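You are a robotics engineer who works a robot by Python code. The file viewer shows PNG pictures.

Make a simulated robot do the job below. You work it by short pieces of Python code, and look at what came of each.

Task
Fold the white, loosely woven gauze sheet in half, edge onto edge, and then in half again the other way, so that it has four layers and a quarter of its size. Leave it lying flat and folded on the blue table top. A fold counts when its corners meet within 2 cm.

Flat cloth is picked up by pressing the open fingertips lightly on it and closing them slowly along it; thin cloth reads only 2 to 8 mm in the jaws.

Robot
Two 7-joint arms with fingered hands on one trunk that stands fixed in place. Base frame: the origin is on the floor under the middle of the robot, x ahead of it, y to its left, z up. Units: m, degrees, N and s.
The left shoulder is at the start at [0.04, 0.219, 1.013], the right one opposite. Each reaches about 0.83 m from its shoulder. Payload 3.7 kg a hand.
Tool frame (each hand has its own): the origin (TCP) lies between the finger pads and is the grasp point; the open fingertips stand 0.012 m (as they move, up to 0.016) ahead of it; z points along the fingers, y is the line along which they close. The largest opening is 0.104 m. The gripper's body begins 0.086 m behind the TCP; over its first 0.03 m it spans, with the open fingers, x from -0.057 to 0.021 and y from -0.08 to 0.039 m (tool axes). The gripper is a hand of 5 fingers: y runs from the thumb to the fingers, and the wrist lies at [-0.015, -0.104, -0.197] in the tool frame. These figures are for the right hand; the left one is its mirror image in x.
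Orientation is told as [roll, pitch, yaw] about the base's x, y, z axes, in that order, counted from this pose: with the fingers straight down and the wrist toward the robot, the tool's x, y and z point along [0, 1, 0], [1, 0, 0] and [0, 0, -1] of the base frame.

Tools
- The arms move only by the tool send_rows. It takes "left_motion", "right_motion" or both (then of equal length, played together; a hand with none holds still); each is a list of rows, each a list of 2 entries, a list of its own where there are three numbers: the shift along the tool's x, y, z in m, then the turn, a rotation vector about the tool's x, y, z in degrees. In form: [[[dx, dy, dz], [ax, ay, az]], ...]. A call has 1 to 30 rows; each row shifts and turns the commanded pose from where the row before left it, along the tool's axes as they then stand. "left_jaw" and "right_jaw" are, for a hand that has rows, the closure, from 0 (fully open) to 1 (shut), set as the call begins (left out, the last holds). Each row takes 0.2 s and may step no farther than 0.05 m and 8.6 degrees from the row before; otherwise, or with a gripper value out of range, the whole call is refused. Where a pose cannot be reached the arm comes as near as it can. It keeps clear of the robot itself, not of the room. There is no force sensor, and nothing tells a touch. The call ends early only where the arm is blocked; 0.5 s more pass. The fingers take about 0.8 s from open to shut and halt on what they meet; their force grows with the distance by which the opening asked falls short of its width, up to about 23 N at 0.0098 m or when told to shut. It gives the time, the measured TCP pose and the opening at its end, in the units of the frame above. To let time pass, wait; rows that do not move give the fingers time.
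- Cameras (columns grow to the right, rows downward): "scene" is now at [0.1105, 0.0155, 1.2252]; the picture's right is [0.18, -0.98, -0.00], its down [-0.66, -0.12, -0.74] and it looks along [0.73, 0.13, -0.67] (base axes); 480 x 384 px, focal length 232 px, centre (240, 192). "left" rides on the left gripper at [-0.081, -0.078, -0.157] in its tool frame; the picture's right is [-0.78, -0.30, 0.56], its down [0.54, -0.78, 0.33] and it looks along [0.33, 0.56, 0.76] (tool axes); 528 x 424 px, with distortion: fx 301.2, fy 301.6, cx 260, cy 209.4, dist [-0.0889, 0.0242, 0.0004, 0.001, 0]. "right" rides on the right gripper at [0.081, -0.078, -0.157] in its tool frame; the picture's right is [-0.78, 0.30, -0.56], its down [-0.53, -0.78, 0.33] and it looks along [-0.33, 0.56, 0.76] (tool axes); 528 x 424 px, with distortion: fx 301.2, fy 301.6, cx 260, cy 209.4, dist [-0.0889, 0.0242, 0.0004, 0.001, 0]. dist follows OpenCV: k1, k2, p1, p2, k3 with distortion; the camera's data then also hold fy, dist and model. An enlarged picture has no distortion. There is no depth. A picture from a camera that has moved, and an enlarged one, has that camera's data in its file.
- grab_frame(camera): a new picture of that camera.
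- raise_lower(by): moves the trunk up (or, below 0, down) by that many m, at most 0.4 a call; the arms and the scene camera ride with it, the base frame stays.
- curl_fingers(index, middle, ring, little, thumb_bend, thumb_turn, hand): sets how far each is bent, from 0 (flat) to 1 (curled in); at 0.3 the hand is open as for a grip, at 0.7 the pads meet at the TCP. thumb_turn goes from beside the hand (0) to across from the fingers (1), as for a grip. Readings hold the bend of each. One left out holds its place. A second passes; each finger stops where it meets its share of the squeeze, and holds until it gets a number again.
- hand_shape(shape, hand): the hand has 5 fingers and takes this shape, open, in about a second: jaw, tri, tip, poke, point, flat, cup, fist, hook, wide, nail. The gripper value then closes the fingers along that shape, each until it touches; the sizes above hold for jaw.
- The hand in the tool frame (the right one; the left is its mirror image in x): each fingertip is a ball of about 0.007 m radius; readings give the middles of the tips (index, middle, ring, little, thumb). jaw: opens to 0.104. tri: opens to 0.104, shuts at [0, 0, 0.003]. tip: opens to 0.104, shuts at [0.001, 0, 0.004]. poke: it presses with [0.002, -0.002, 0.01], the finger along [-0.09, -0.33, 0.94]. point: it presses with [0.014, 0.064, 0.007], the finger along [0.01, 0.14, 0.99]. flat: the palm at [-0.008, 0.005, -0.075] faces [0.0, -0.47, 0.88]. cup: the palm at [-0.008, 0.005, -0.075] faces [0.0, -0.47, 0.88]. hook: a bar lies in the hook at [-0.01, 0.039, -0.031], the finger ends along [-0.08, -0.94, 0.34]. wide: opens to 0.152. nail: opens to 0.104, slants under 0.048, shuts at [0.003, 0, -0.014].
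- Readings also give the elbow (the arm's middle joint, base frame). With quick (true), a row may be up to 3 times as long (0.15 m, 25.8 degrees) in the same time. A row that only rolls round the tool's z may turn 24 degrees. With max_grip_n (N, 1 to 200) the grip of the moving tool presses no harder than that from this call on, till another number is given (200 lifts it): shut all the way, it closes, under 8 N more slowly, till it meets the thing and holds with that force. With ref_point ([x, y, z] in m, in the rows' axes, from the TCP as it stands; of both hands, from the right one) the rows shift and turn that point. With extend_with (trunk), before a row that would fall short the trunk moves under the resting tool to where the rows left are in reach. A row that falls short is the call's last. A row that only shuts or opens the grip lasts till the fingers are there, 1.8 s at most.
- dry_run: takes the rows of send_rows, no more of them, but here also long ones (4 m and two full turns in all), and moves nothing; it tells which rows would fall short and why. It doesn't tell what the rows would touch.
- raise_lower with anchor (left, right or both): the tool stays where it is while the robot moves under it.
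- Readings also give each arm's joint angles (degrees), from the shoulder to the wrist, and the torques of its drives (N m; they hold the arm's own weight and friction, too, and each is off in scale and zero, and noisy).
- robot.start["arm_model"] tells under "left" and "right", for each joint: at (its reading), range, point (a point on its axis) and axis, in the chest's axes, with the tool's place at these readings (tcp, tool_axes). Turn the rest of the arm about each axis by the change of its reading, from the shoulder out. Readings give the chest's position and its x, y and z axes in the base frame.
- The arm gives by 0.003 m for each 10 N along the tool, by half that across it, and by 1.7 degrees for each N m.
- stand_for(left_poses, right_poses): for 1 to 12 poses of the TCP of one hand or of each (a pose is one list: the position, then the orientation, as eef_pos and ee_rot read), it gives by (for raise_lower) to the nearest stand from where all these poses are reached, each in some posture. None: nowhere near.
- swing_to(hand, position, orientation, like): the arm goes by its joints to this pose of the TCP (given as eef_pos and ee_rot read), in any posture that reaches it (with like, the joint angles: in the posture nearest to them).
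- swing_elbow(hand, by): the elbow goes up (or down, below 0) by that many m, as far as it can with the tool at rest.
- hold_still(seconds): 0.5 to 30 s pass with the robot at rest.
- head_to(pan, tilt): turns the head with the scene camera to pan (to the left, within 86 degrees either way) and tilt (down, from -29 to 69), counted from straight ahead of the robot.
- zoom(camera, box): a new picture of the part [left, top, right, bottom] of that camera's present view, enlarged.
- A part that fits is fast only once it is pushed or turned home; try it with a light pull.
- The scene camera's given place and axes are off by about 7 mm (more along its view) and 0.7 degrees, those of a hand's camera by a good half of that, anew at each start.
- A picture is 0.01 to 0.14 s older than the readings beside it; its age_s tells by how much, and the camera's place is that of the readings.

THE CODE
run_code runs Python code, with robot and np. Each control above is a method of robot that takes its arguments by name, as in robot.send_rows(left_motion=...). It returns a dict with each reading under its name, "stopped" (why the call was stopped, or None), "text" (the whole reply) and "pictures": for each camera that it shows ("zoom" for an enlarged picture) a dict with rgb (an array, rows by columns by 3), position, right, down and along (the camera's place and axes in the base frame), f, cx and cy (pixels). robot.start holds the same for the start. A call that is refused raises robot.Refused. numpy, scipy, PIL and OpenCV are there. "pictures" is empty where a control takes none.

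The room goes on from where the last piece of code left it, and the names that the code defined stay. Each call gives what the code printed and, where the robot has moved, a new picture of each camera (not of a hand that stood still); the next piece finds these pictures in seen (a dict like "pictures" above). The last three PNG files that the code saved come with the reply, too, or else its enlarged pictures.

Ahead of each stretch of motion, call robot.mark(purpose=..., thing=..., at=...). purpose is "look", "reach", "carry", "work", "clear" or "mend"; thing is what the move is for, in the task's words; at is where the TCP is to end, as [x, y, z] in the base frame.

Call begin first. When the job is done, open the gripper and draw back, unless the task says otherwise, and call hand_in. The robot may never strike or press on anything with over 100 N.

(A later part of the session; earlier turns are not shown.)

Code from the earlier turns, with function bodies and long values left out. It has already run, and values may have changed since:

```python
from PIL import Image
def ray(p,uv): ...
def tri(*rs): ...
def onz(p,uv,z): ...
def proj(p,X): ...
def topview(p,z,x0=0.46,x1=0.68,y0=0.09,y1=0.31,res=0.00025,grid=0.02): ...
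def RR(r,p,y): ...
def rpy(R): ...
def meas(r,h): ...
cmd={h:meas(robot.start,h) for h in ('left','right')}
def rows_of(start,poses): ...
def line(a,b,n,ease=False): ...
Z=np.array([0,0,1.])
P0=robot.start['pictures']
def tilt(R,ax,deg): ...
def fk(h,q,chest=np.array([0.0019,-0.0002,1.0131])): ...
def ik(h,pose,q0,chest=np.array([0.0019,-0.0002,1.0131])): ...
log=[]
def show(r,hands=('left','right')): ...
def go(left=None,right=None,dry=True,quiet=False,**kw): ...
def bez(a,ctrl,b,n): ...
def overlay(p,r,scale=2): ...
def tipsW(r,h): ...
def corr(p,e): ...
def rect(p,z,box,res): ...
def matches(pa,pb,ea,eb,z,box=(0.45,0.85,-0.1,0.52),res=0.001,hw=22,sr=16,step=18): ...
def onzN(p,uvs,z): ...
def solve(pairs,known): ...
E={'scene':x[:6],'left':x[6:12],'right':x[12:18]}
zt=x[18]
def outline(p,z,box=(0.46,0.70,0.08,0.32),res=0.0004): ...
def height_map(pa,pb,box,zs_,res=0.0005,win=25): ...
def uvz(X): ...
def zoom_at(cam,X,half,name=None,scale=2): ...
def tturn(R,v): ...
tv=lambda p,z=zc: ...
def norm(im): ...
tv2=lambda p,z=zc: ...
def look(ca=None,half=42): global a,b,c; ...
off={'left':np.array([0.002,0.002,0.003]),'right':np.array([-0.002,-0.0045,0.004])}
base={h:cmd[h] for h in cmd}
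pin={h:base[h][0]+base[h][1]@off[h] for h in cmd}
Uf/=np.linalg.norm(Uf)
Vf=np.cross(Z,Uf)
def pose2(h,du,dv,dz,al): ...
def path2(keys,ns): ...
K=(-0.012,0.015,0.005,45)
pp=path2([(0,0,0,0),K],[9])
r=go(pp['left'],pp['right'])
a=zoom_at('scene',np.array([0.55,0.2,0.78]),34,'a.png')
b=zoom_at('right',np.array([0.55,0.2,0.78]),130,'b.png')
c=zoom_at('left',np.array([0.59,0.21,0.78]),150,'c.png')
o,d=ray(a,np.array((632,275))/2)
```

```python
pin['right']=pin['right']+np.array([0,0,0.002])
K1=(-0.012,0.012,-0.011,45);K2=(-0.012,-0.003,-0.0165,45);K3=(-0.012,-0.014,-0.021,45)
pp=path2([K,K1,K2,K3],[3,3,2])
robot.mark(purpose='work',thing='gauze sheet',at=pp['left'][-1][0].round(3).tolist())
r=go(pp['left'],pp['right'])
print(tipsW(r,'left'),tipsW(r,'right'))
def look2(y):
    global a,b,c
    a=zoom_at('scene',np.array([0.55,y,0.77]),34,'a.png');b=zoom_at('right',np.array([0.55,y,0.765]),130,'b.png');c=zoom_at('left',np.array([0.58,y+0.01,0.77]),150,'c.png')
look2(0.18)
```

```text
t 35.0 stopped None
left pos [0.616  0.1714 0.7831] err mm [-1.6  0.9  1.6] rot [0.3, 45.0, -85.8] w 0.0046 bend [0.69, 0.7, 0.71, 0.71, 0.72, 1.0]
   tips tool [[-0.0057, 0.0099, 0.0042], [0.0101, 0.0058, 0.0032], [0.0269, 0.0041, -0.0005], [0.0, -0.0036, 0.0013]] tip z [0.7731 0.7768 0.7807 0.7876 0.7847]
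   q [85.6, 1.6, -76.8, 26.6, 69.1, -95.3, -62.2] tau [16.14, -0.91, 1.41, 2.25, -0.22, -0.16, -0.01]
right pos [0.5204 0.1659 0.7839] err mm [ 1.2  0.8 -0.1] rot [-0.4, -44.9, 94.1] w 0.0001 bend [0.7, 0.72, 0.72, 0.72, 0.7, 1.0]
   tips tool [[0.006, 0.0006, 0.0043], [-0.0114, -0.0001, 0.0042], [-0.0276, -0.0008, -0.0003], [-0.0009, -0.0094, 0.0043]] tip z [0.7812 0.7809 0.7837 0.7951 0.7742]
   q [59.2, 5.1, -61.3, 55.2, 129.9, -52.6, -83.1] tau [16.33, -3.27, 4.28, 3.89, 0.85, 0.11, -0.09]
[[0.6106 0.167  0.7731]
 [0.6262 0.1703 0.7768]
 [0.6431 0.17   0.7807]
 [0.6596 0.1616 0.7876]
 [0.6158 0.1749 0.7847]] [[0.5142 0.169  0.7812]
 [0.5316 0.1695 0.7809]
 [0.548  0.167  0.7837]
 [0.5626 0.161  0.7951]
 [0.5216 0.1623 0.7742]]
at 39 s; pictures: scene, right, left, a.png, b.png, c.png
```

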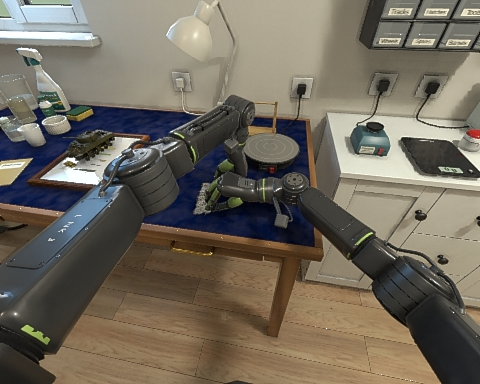

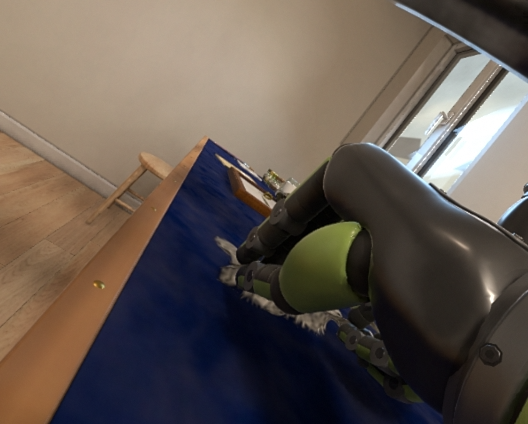

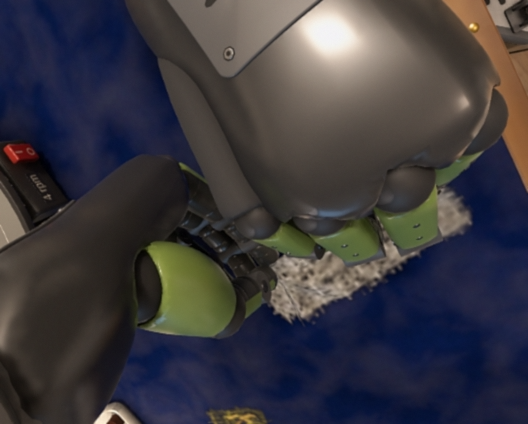

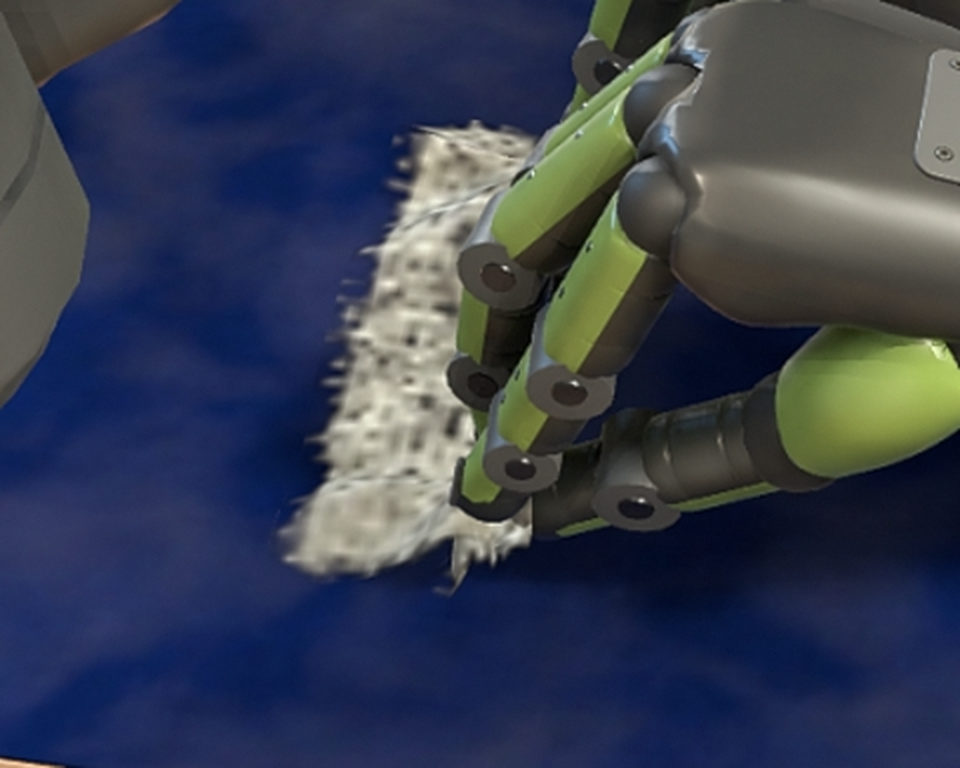

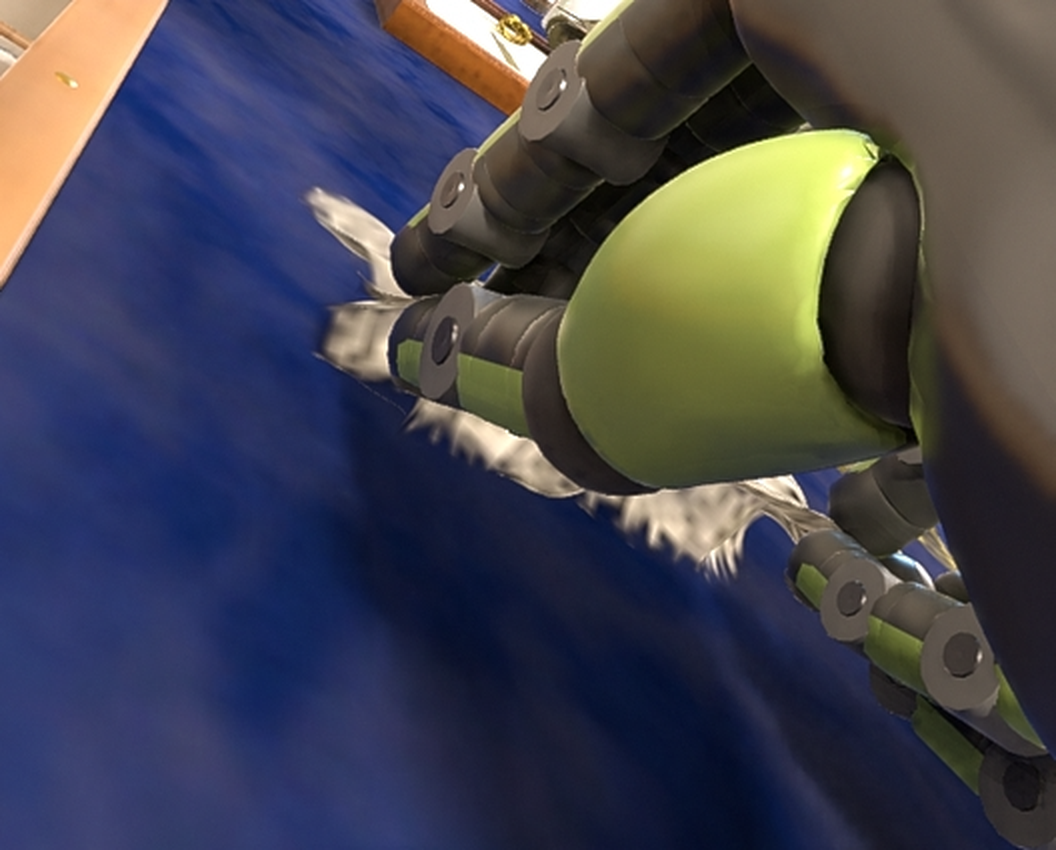

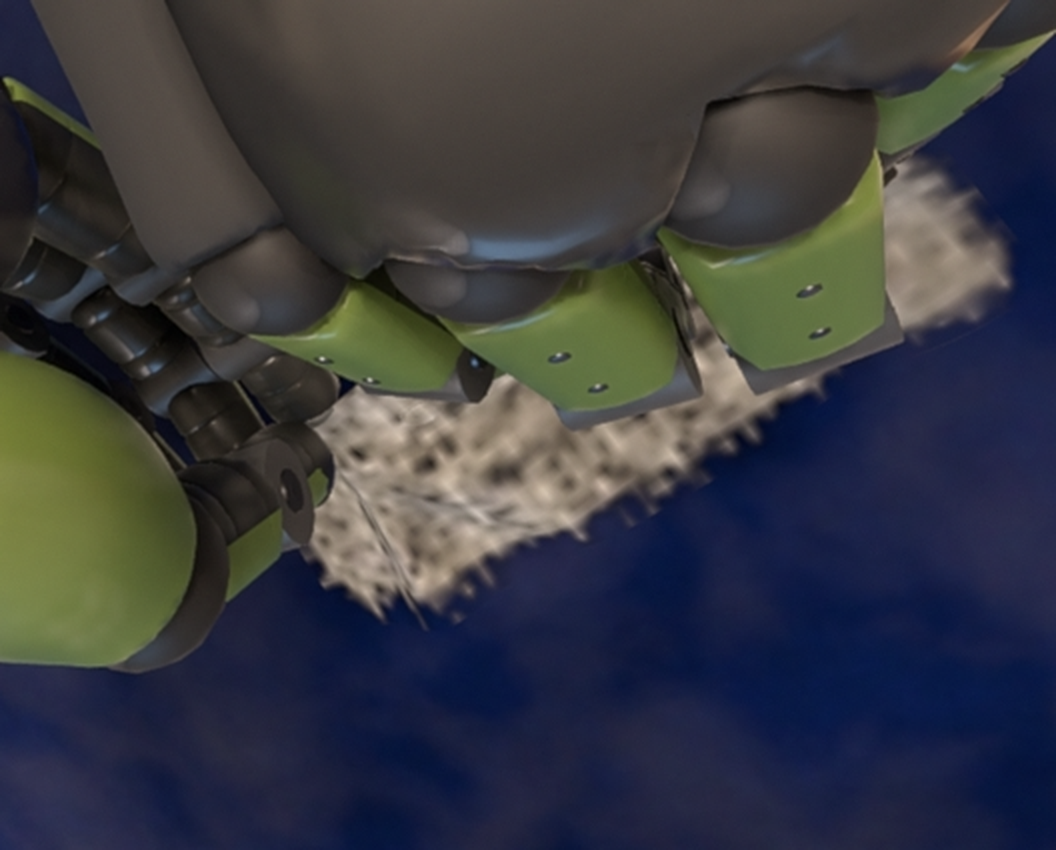

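```python
for uv in ((313,355),(408,430),(470,462),(540,495),(600,512),(660,548),(715,577),(738,570)):
    print(uv,onz(b,np.array(uv)/2,zt+0.001),onz(b,np.array(uv)/2,zt+0.004))
print('NR',tri(ray(a,(433/2,594/2)),ray(b,(313/2,355/2))))
print('NL',tri(ray(a,(280/2,535/2)),ray(b,(315/2,187/2))))
b2=zoom_at('right',np.array([0.53,0.18,0.76]),60,'b.png');b3=zoom_at('right',np.array([0.6,0.19,0.76]),60,'c.png');a2=zoom_at('scene',np.array([0.52,0.18,0.765]),18,'a.png')
```

```text
(313, 355) [0.5118 0.1828 0.7516] [0.5097 0.1763 0.7546]
(408, 430) [0.5322 0.1764 0.7516] [0.5294 0.1701 0.7546]
(470, 462) [0.5463 0.178  0.7516] [0.5431 0.1716 0.7546]
(540, 495) [0.5635 0.181  0.7516] [0.5596 0.1746 0.7546]
(600, 512) [0.5805 0.1883 0.7516] [0.5761 0.1816 0.7546]
(660, 548) [0.5965 0.1883 0.7516] [0.5915 0.1816 0.7546]
(715, 577) [0.6124 0.1899 0.7516] [0.6068 0.1832 0.7546]
(738, 570) [0.6232 0.1991 0.7516] [0.6173 0.1921 0.7546]
NR (array([0.5119, 0.1833, 0.7513]), [np.float64(0.00011222224568500074), np.float64(0.00011222224568481995)])
NL (array([0.5011, 0.2079, 0.7713]), [np.float64(0.0023984448573631796), np.float64(0.0023984448573630456)])
at 42 s; pictures: b.png, c.png, a.png
```

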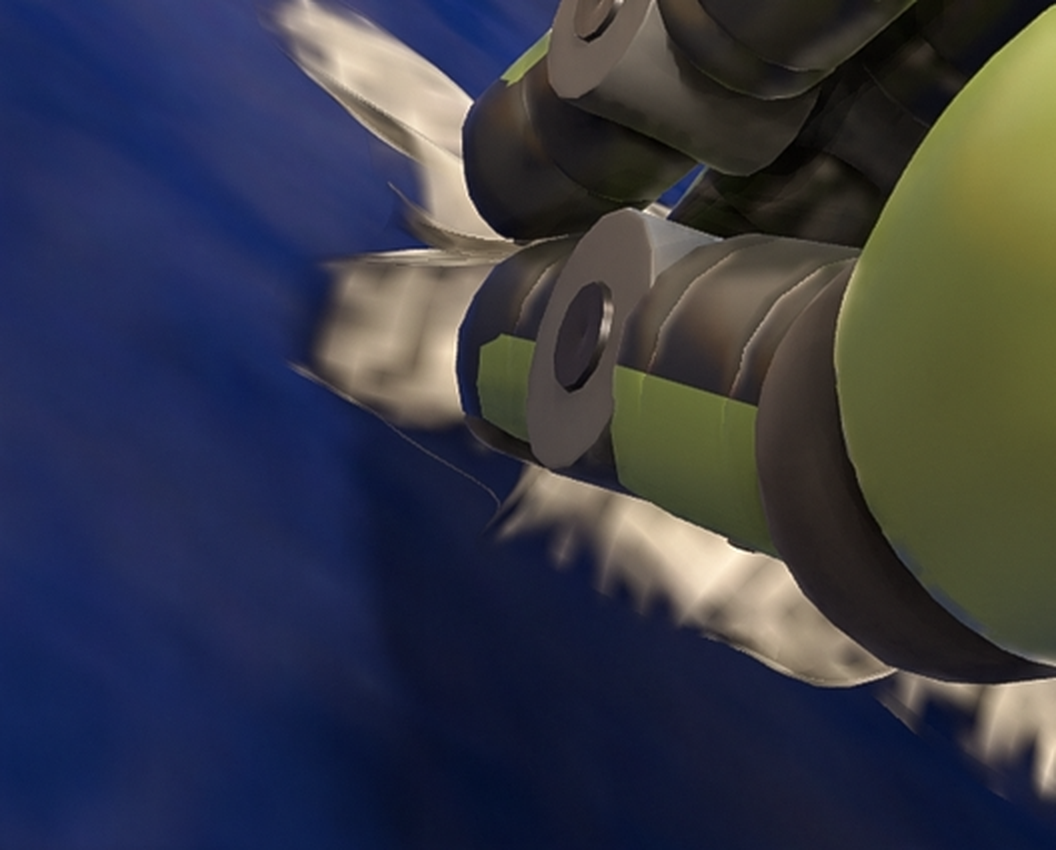

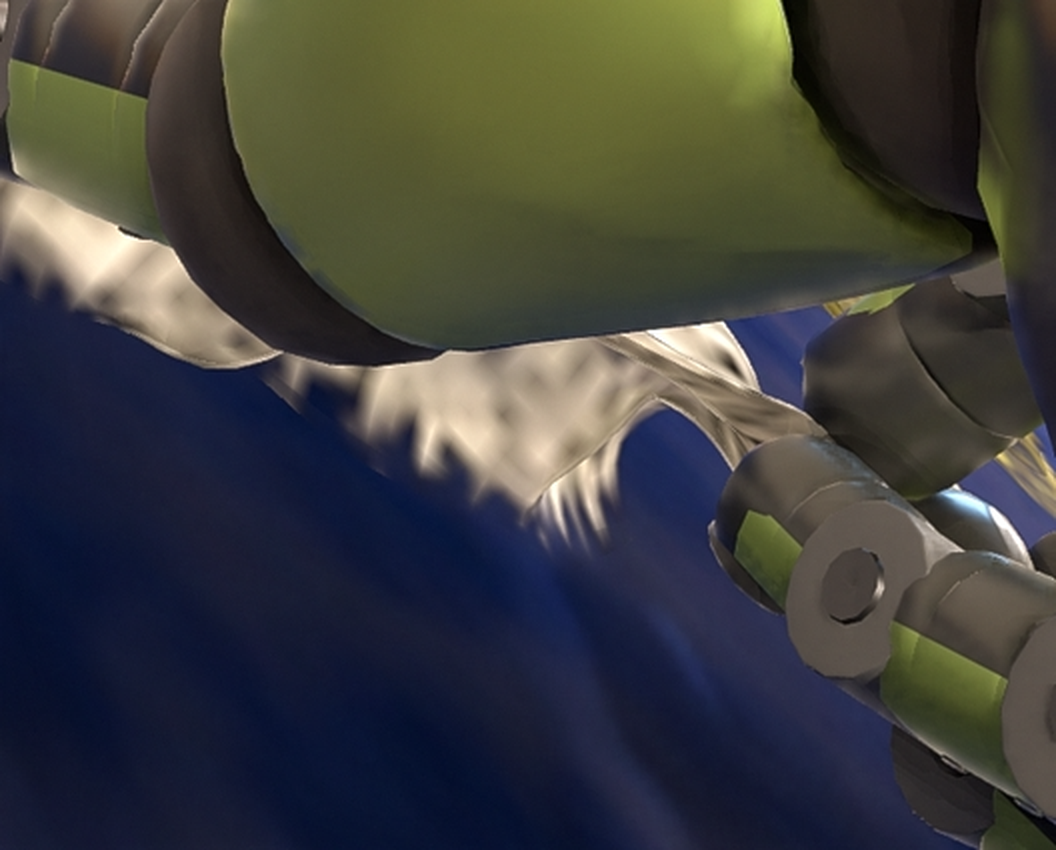

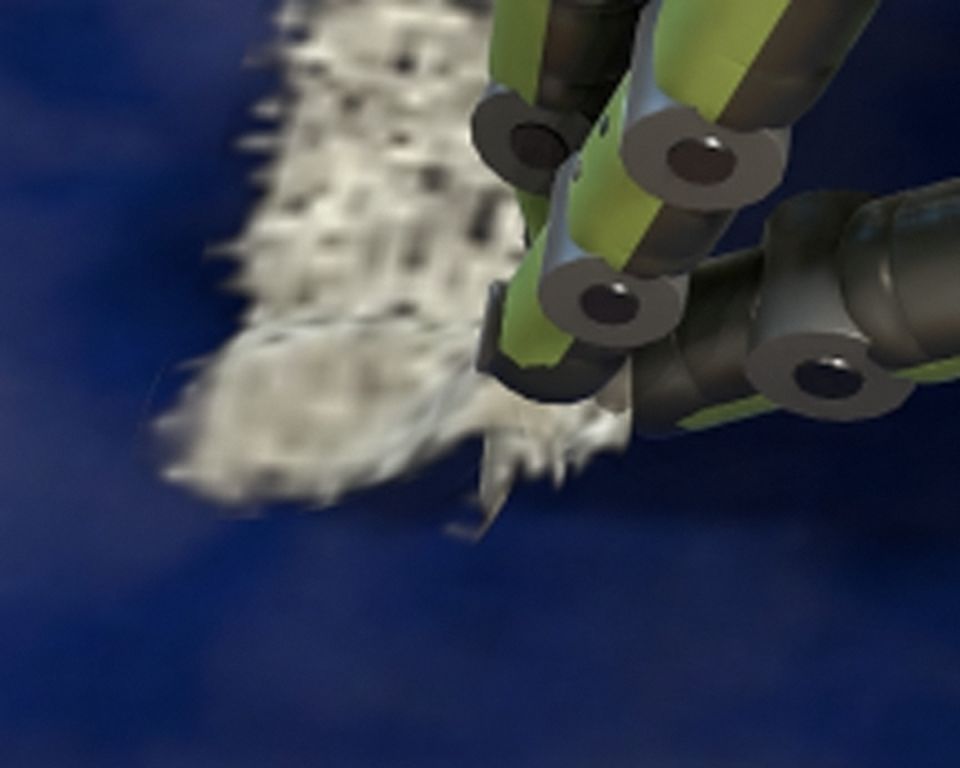

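```python
K4=(-0.012,-0.034,-0.022,45);K5=(-0.012,-0.046,-0.029,45)
pp=path2([K3,K4,K5],[4,3])
robot.mark(purpose='work',thing='gauze sheet',at=pp['left'][-1][0].round(3).tolist())
r=go(pp['left'],pp['right'])
print(tipsW(r,'left'),tipsW(r,'right'))
look2(0.155)
```

```text
t 44.8 stopped None
left pos [0.6171 0.1373 0.7746] err mm [-2.6 -1.3  1.1] rot [-0.1, 44.9, -86.2] w 0.0046 bend [0.69, 0.7, 0.71, 0.71, 0.72, 1.0]
   tips tool [[-0.0057, 0.0099, 0.0042], [0.0101, 0.0058, 0.0032], [0.0269, 0.0041, -0.0005], [0.0, -0.0036, 0.0013]] tip z [0.7646 0.7682 0.772  0.7789 0.7762]
   q [88.9, -9.7, -105.0, 8.8, 97.1, -89.7, -67.6] tau [16.91, -0.87, -0.11, -0.96, -0.22, -0.14, -0.04]
right pos [0.5218 0.1311 0.7741] err mm [ 0.5 -2.1 -1.9] rot [-0.4, -44.9, 94.1] w 0.0001 bend [0.7, 0.72, 0.72, 0.72, 0.7, 1.0]
   tips tool [[0.006, 0.0006, 0.0043], [-0.0114, -0.0001, 0.0042], [-0.0276, -0.0008, -0.0003], [-0.0009, -0.0094, 0.0043]] tip z [0.7714 0.7711 0.7739 0.7853 0.7644]
   q [58.0, 9.7, -60.9, 57.8, 131.6, -54.6, -84.5] tau [15.75, -2.1, 4.66, 3.62, 0.82, 0.07, -0.07]
[[0.6117 0.1329 0.7646]
 [0.6273 0.1361 0.7682]
 [0.6442 0.1359 0.772 ]
 [0.6607 0.1274 0.7789]
 [0.6169 0.1408 0.7762]] [[0.5156 0.1342 0.7714]
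 [0.533  0.1347 0.7711]
 [0.5494 0.1322 0.7739]
 [0.564  0.1262 0.7853]
 [0.523  0.1275 0.7644]]
at 49 s; pictures: scene, right, left, a.png, b.png, c.png
```

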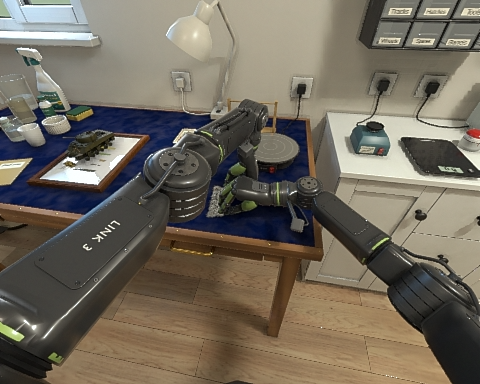

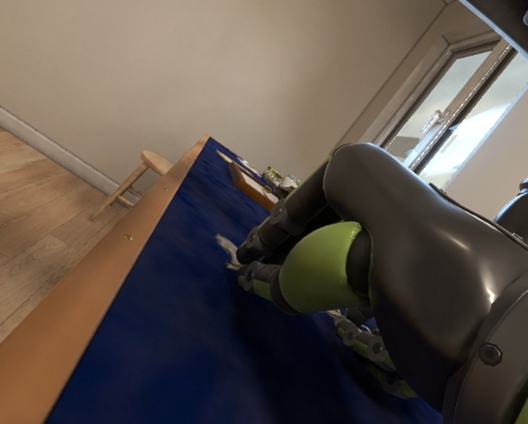

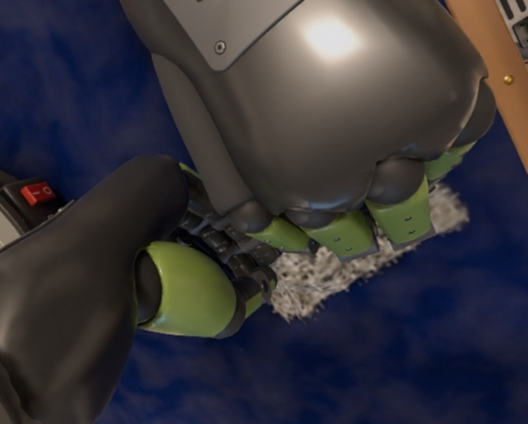

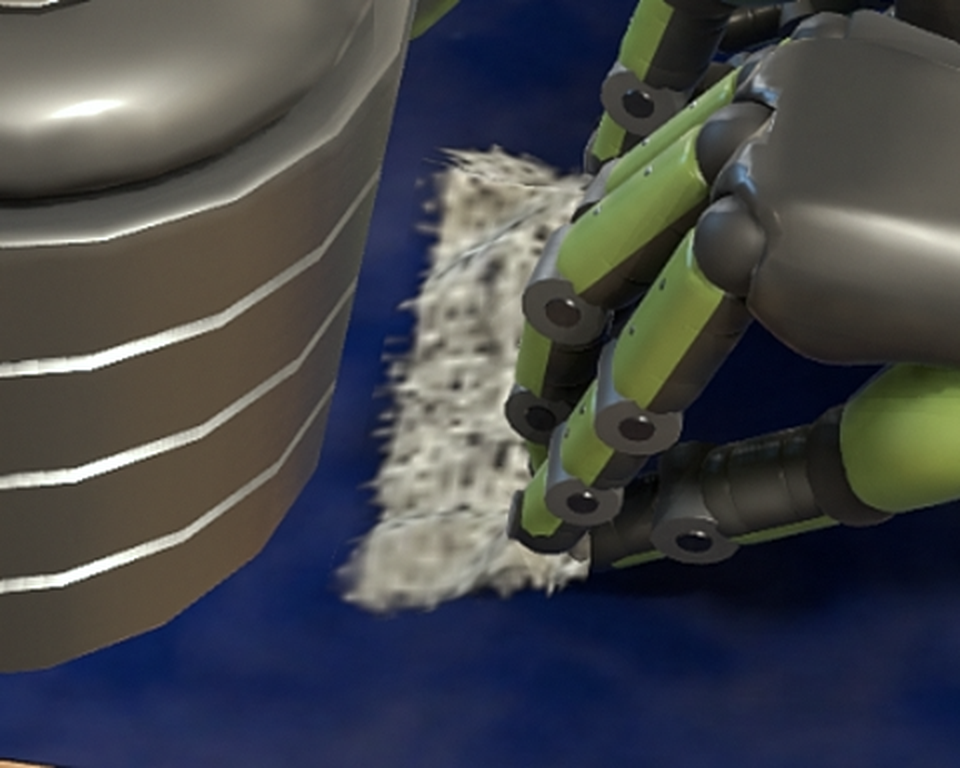

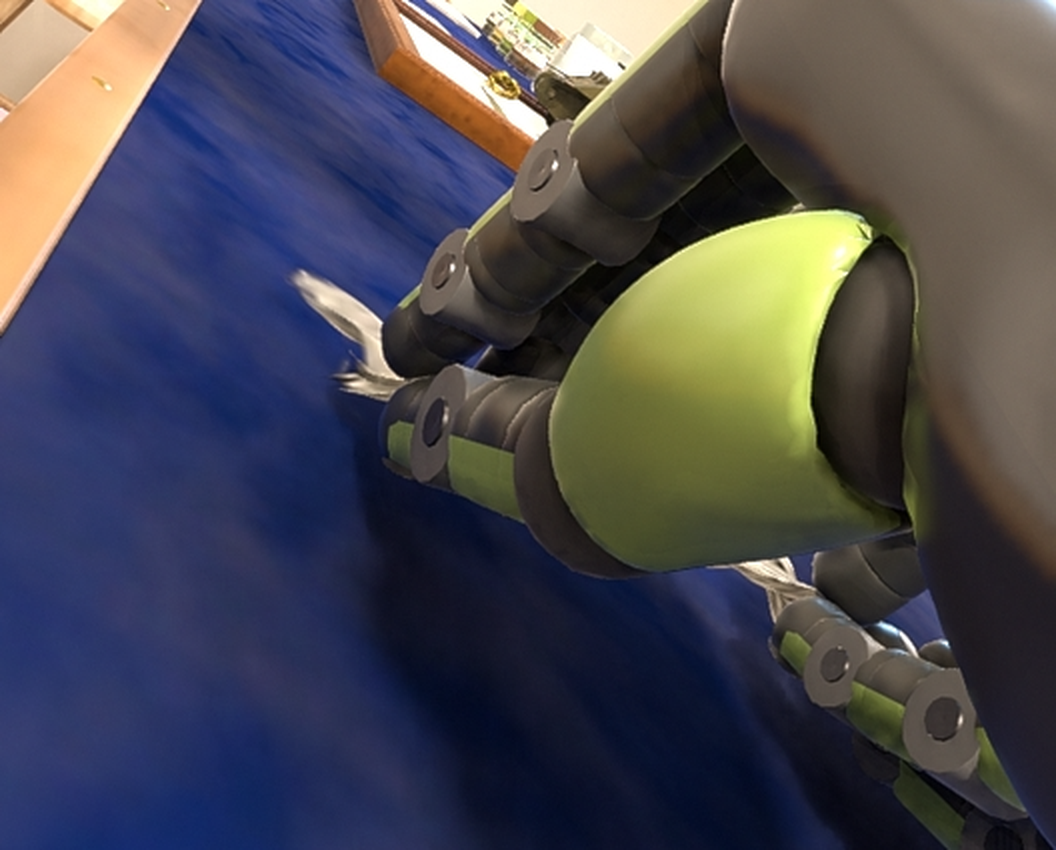

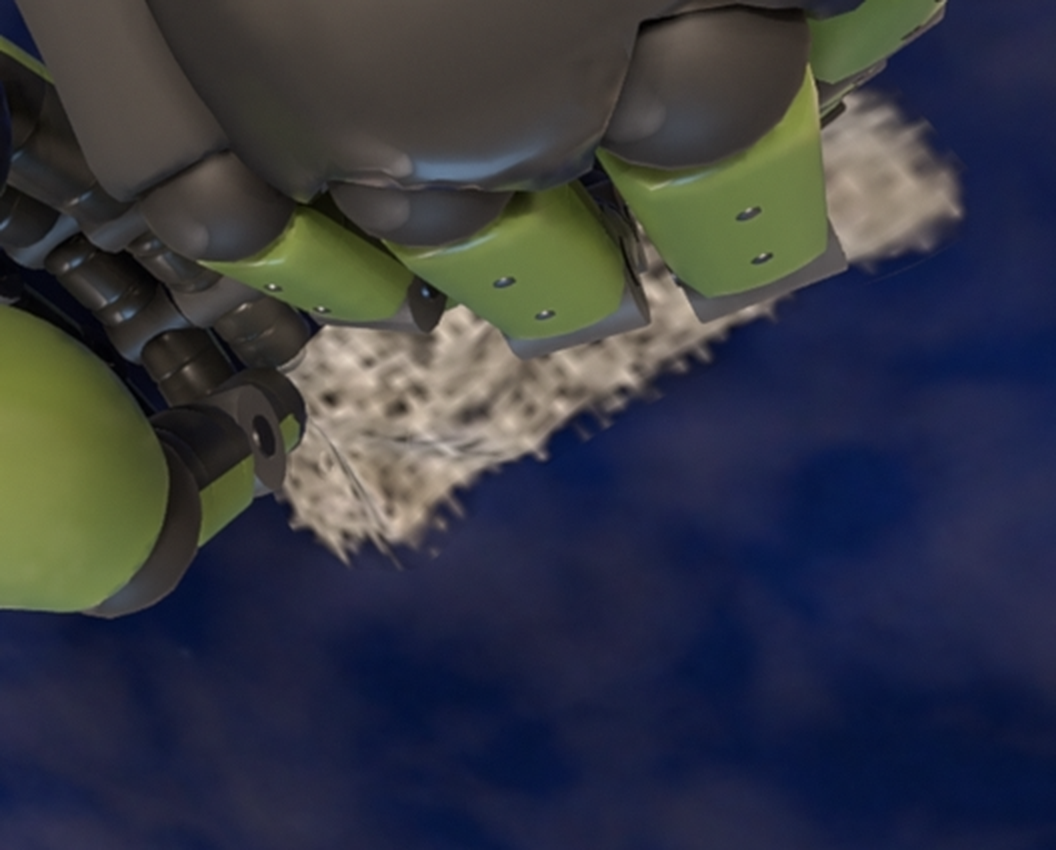

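```python
b2=zoom_at('right',np.array([0.52,0.15,0.762]),44,'b.png');a2=zoom_at('scene',np.array([0.515,0.155,0.76]),18,'a.png')
for uv in ((335,375),(345,360),(780,620)): print(uv,onz(b,np.array(uv)/2,zt+0.001))
print('NL',tri(ray(a,(338/2,572/2)),ray(b,(300/2,270/2))))
print('FL',tri(ray(a,(432/2,152/2)),ray(c,(350/2,565/2))))
Image.fromarray(np.hstack([topview(p,zt+0.012,x0=0.48,x1=0.66,y0=0.09,y1=0.22) for p in (a,c)])).save('top.png')
```

```text
(335, 375) [0.5153 0.1559 0.7516]
(345, 360) [0.5179 0.165  0.7516]
(780, 620) [0.6367 0.1711 0.7516]
NL (array([0.5037, 0.1734, 0.7604]), [np.float64(0.0019981082618232312), np.float64(0.0019981082618232616)])
FL (array([0.6291, 0.1881, 0.7595]), [np.float64(0.0005915696386248508), np.float64(0.0005915696386248651)])
at 55 s; pictures: b.png, a.png, top.png
```

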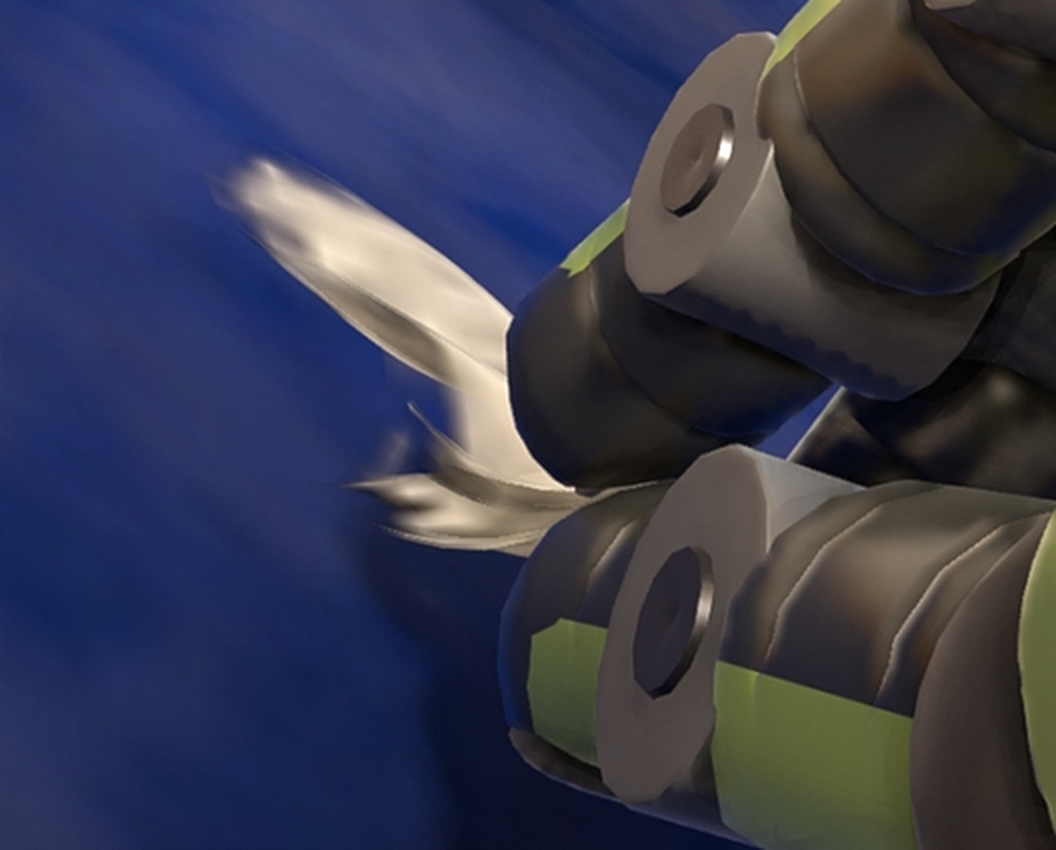

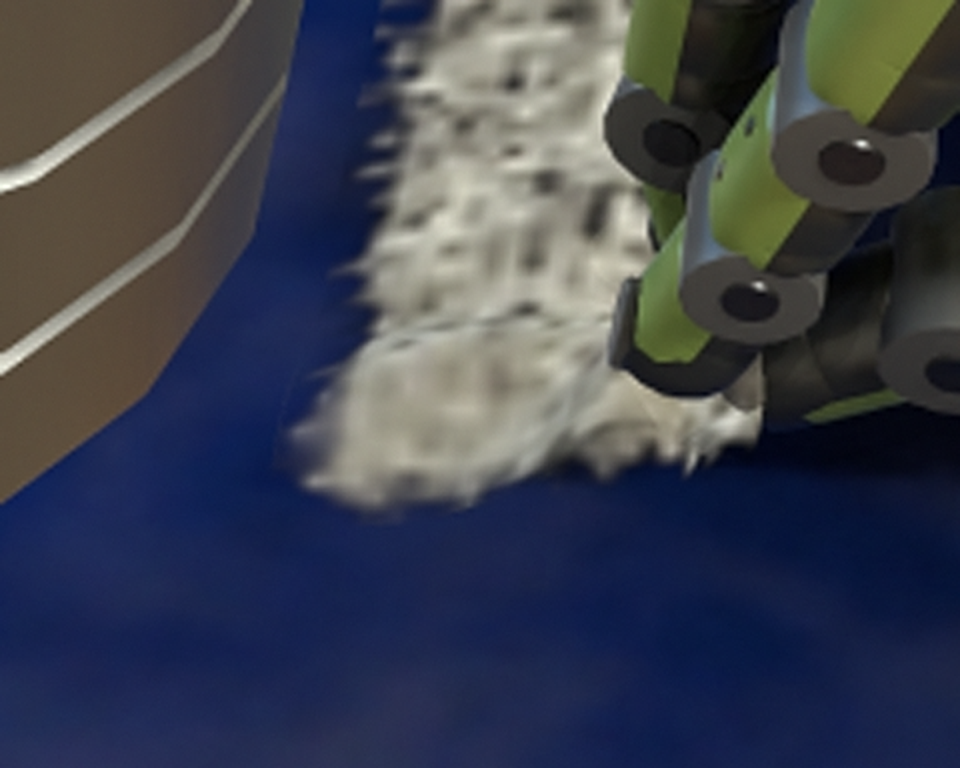

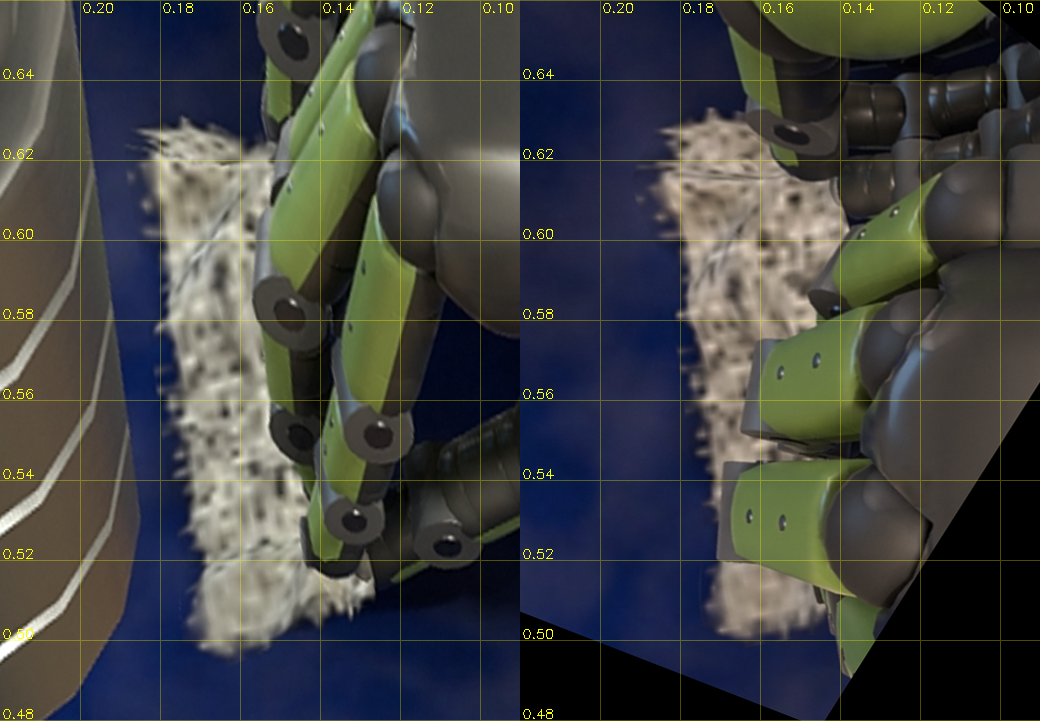

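```python
K6=(-0.012,-0.053,-0.0338,39)
pp=path2([K5,K6],[3])
robot.mark(purpose='work',thing='gauze sheet',at=pp['left'][-1][0].round(3).tolist())
r=go(pp['left'],pp['right'])
print(tipsW(r,'left'),tipsW(r,'right'))
rel=[pose2('left',-0.012,-0.054,-0.0315,36),pose2('left',-0.012,-0.055,-0.029,33),pose2('left',-0.012,-0.057,-0.026,30),pose2('left',-0.012,-0.060,-0.018,26),pose2('left',-0.012,-0.062,-0.006,22),pose2('left',-0.012,-0.060,0.012,18)]
robot.mark(purpose='clear',thing='gauze sheet',at=rel[-1][0].round(3).tolist())
r=go(rel,None,left_jaw=0.84)
look2(0.15)
```

```text
t 56.2 stopped None
left pos [0.6195 0.1311 0.7696] err mm [-0.7 -0.9  0.8] rot [0.0, 38.6, -86.2] w 0.0046 bend [0.69, 0.7, 0.71, 0.71, 0.72, 1.0]
   tips tool [[-0.0057, 0.0099, 0.0042], [0.0101, 0.0058, 0.0032], [0.0269, 0.0041, -0.0005], [0.0, -0.0036, 0.0013]] tip z [0.7601 0.7635 0.7674 0.7753 0.7708]
   q [89.3, -3.4, -99.3, 18.5, 96.9, -87.0, -64.2] tau [16.05, -1.75, 1.3, -0.78, -0.08, -0.05, -0.08]
right pos [0.5215 0.1246 0.7695] err mm [-0.3 -2.2 -1.6] rot [-0.3, -38.9, 94.0] w 0.0001 bend [0.7, 0.71, 0.72, 0.72, 0.7, 1.0]
   tips tool [[0.0057, 0.0015, 0.0048], [-0.0114, -0.0001, 0.0042], [-0.0276, -0.0008, -0.0003], [-0.0009, -0.0094, 0.0043]] tip z [0.7667 0.7662 0.7693 0.7814 0.7603]
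   q [60.9, 11.3, -64.7, 60.2, 127.9, -53.0, -78.7] tau [16.31, -1.35, 4.95, 3.65, 0.77, 0.1, -0.08]
[[0.6142 0.1256 0.7601]
 [0.6297 0.1292 0.7635]
 [0.6466 0.1294 0.7674]
 [0.663  0.1217 0.7753]
 [0.6193 0.1347 0.7708]] [[0.5155 0.1284 0.7667]
 [0.5327 0.1279 0.7662]
 [0.5491 0.1256 0.7693]
 [0.5636 0.1209 0.7814]
 [0.5227 0.1201 0.7603]]
t 58.2 stopped None
left pos [0.6184 0.1291 0.8157] err mm [-2.1  2.8  1.2] rot [0.0, 17.8, -86.0] w 0.0178 bend [0.64, 0.64, 0.64, 0.64, 0.63, 1.0]
   tips tool [[-0.0064, 0.0148, 0.0041], [0.0117, 0.0151, 0.0034], [0.0263, 0.0155, 0.0], [0.0013, -0.0163, 0.0024]] tip z [0.8073 0.8078 0.811  0.8218 0.8184]
   q [89.9, 12.6, -81.5, 36.9, 100.0, -85.7, -61.9] tau [16.01, -1.39, 2.2, 1.03, 0.17, 0.06, 0.01]
at 58 s; pictures: scene, right, left, a.png, b.png, c.png
```

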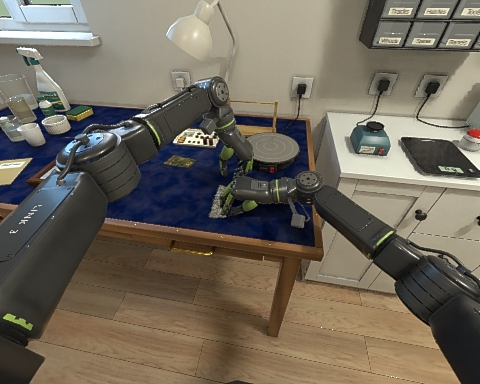

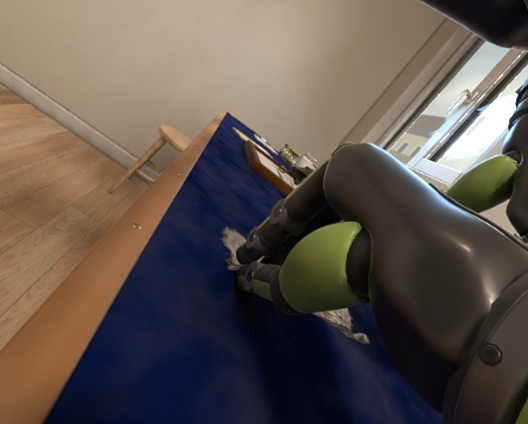

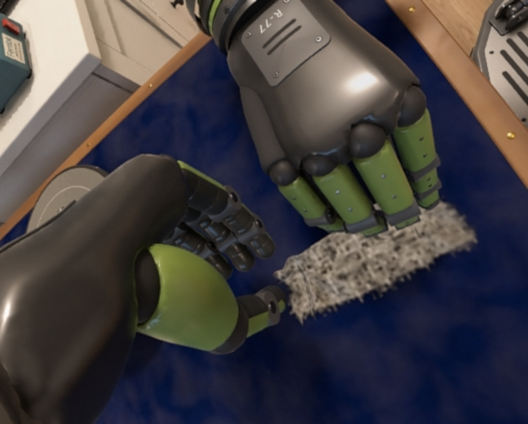

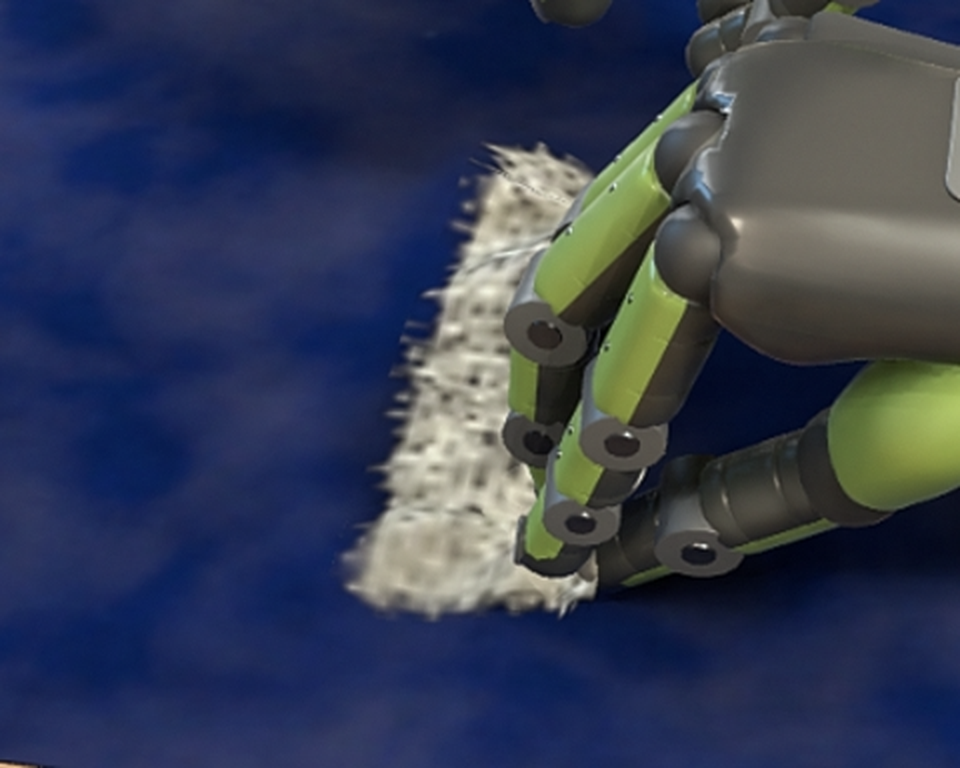

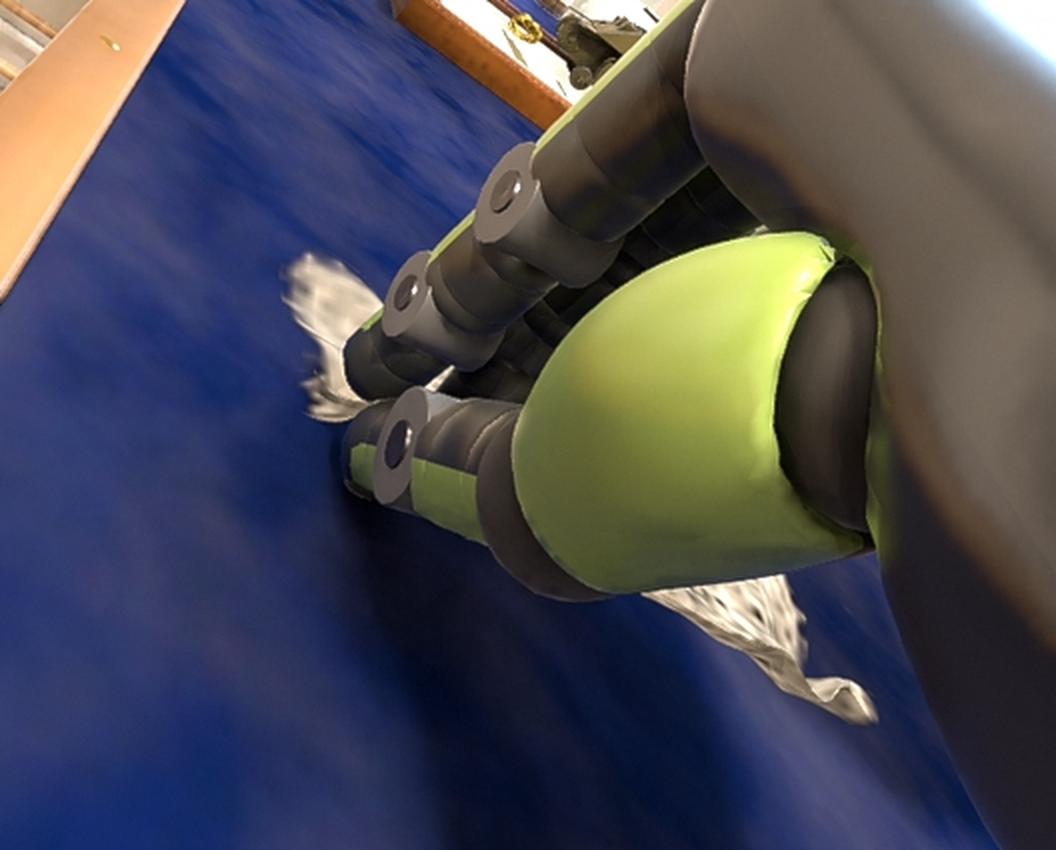

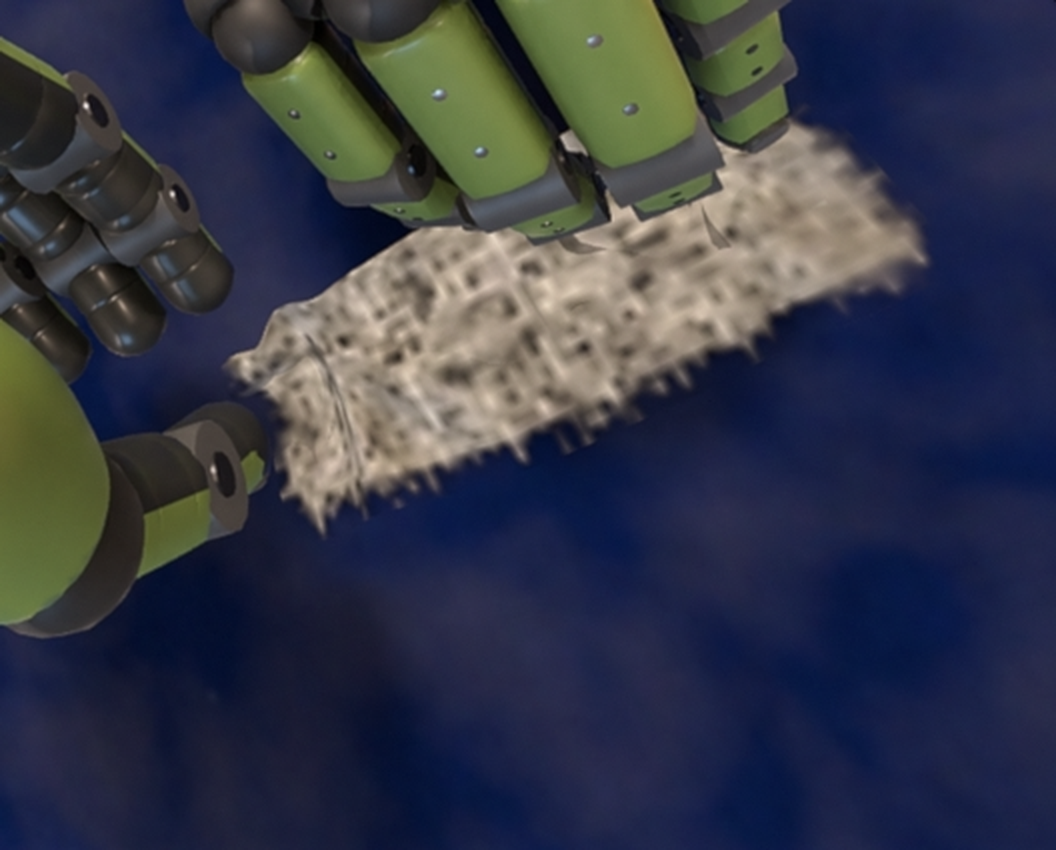

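```python
b2=zoom_at('right',np.array([0.625,0.145,0.757]),44,'b.png');c2=zoom_at('left',np.array([0.615,0.15,0.757]),50,'c.png')
Image.fromarray(np.hstack([topview(p,zt+0.006,x0=0.48,x1=0.66,y0=0.09,y1=0.21,res=0.0002) for p in (a,c,b)])).save('top.png')
H,Q,xs,ys=height_map(a,c,(0.495,0.64,0.11,0.19),np.arange(0.749,0.785,0.0005),win=19)
print(ys[5::12].round(3))
for i in range(5,len(xs),14): print(round(xs[i],3),np.where(Q>0.6,((H-zt)*1000).round(0),np.nan)[i,5::12])
```

```text
[0.188 0.182 0.176 0.169 0.163 0.157 0.151 0.145 0.139 0.133 0.127 0.121 0.115]
0.638 [-1. 27.  2. 11. 10.  7.  6. nan nan nan nan nan nan]
0.631 [ 0. nan 12. 11. 10.  6.  5. nan 30. nan nan -1. nan]
0.624 [ 1.  2. nan 12. 12. nan  6. nan  1. nan nan nan nan]
0.617 [ 0. nan 11. 19. nan nan nan nan nan nan nan nan nan]
0.61 [ 0.  0. 14. 20. 19. 16. 16. nan nan nan nan nan -2.]
0.603 [ 1.  1. 16. 14. 13. 12. nan nan nan nan nan nan  0.]
0.596 [ 1.  2. 10. 13. 13. 14. nan nan nan nan nan  3.  4.]
0.589 [ 0.  8. 12. 16. 14. 15. nan nan nan nan nan  7. 20.]
0.582 [ 0. 25. 11. 12. 13. 13. nan nan nan nan nan  9. nan]
0.575 [-0.  1. 11. 11. 11. 11. nan nan nan nan nan nan  8.]
0.568 [ 0.  1. 11. 11. 10.  9.  9. nan nan nan nan nan nan]
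0.561 [-0. nan  4. 11. 10.  9.  9. nan nan nan nan nan nan]
0.554 [-1. -0. 11. 11. 11. 10. nan nan nan nan 31. 28. nan]
0.547 [-0. -0.  6. 33. 11. 11. 10. nan nan nan nan nan nan]
0.54 [-0. -1.  3. 34. 11. 11. 10. 10. nan nan nan nan nan]
0.533 [-0. -0. 21. 24. 10. 10. 10. nan  8. nan 33. 34. nan]
0.526 [ 0.  1. 25. 27. 24. 10. 10.  9. nan -2. -1. nan nan]
0.519 [-0.  0. 26. 12. 13. 11. 11.  9. -1. 20. 17. nan nan]
0.512 [-0. -1. nan 12. 12.  8.  8.  8.  9. 21. 19. nan nan]
0.505 [-0. -1.  7.  4. 10.  8.  7.  8.  9. nan  7. nan nan]
0.498 [-1. -1. -1. 10.  9.  8.  7.  8.  8. 10. 11. 26. nan]
at 58 s; pictures: b.png, c.png, top.png
```

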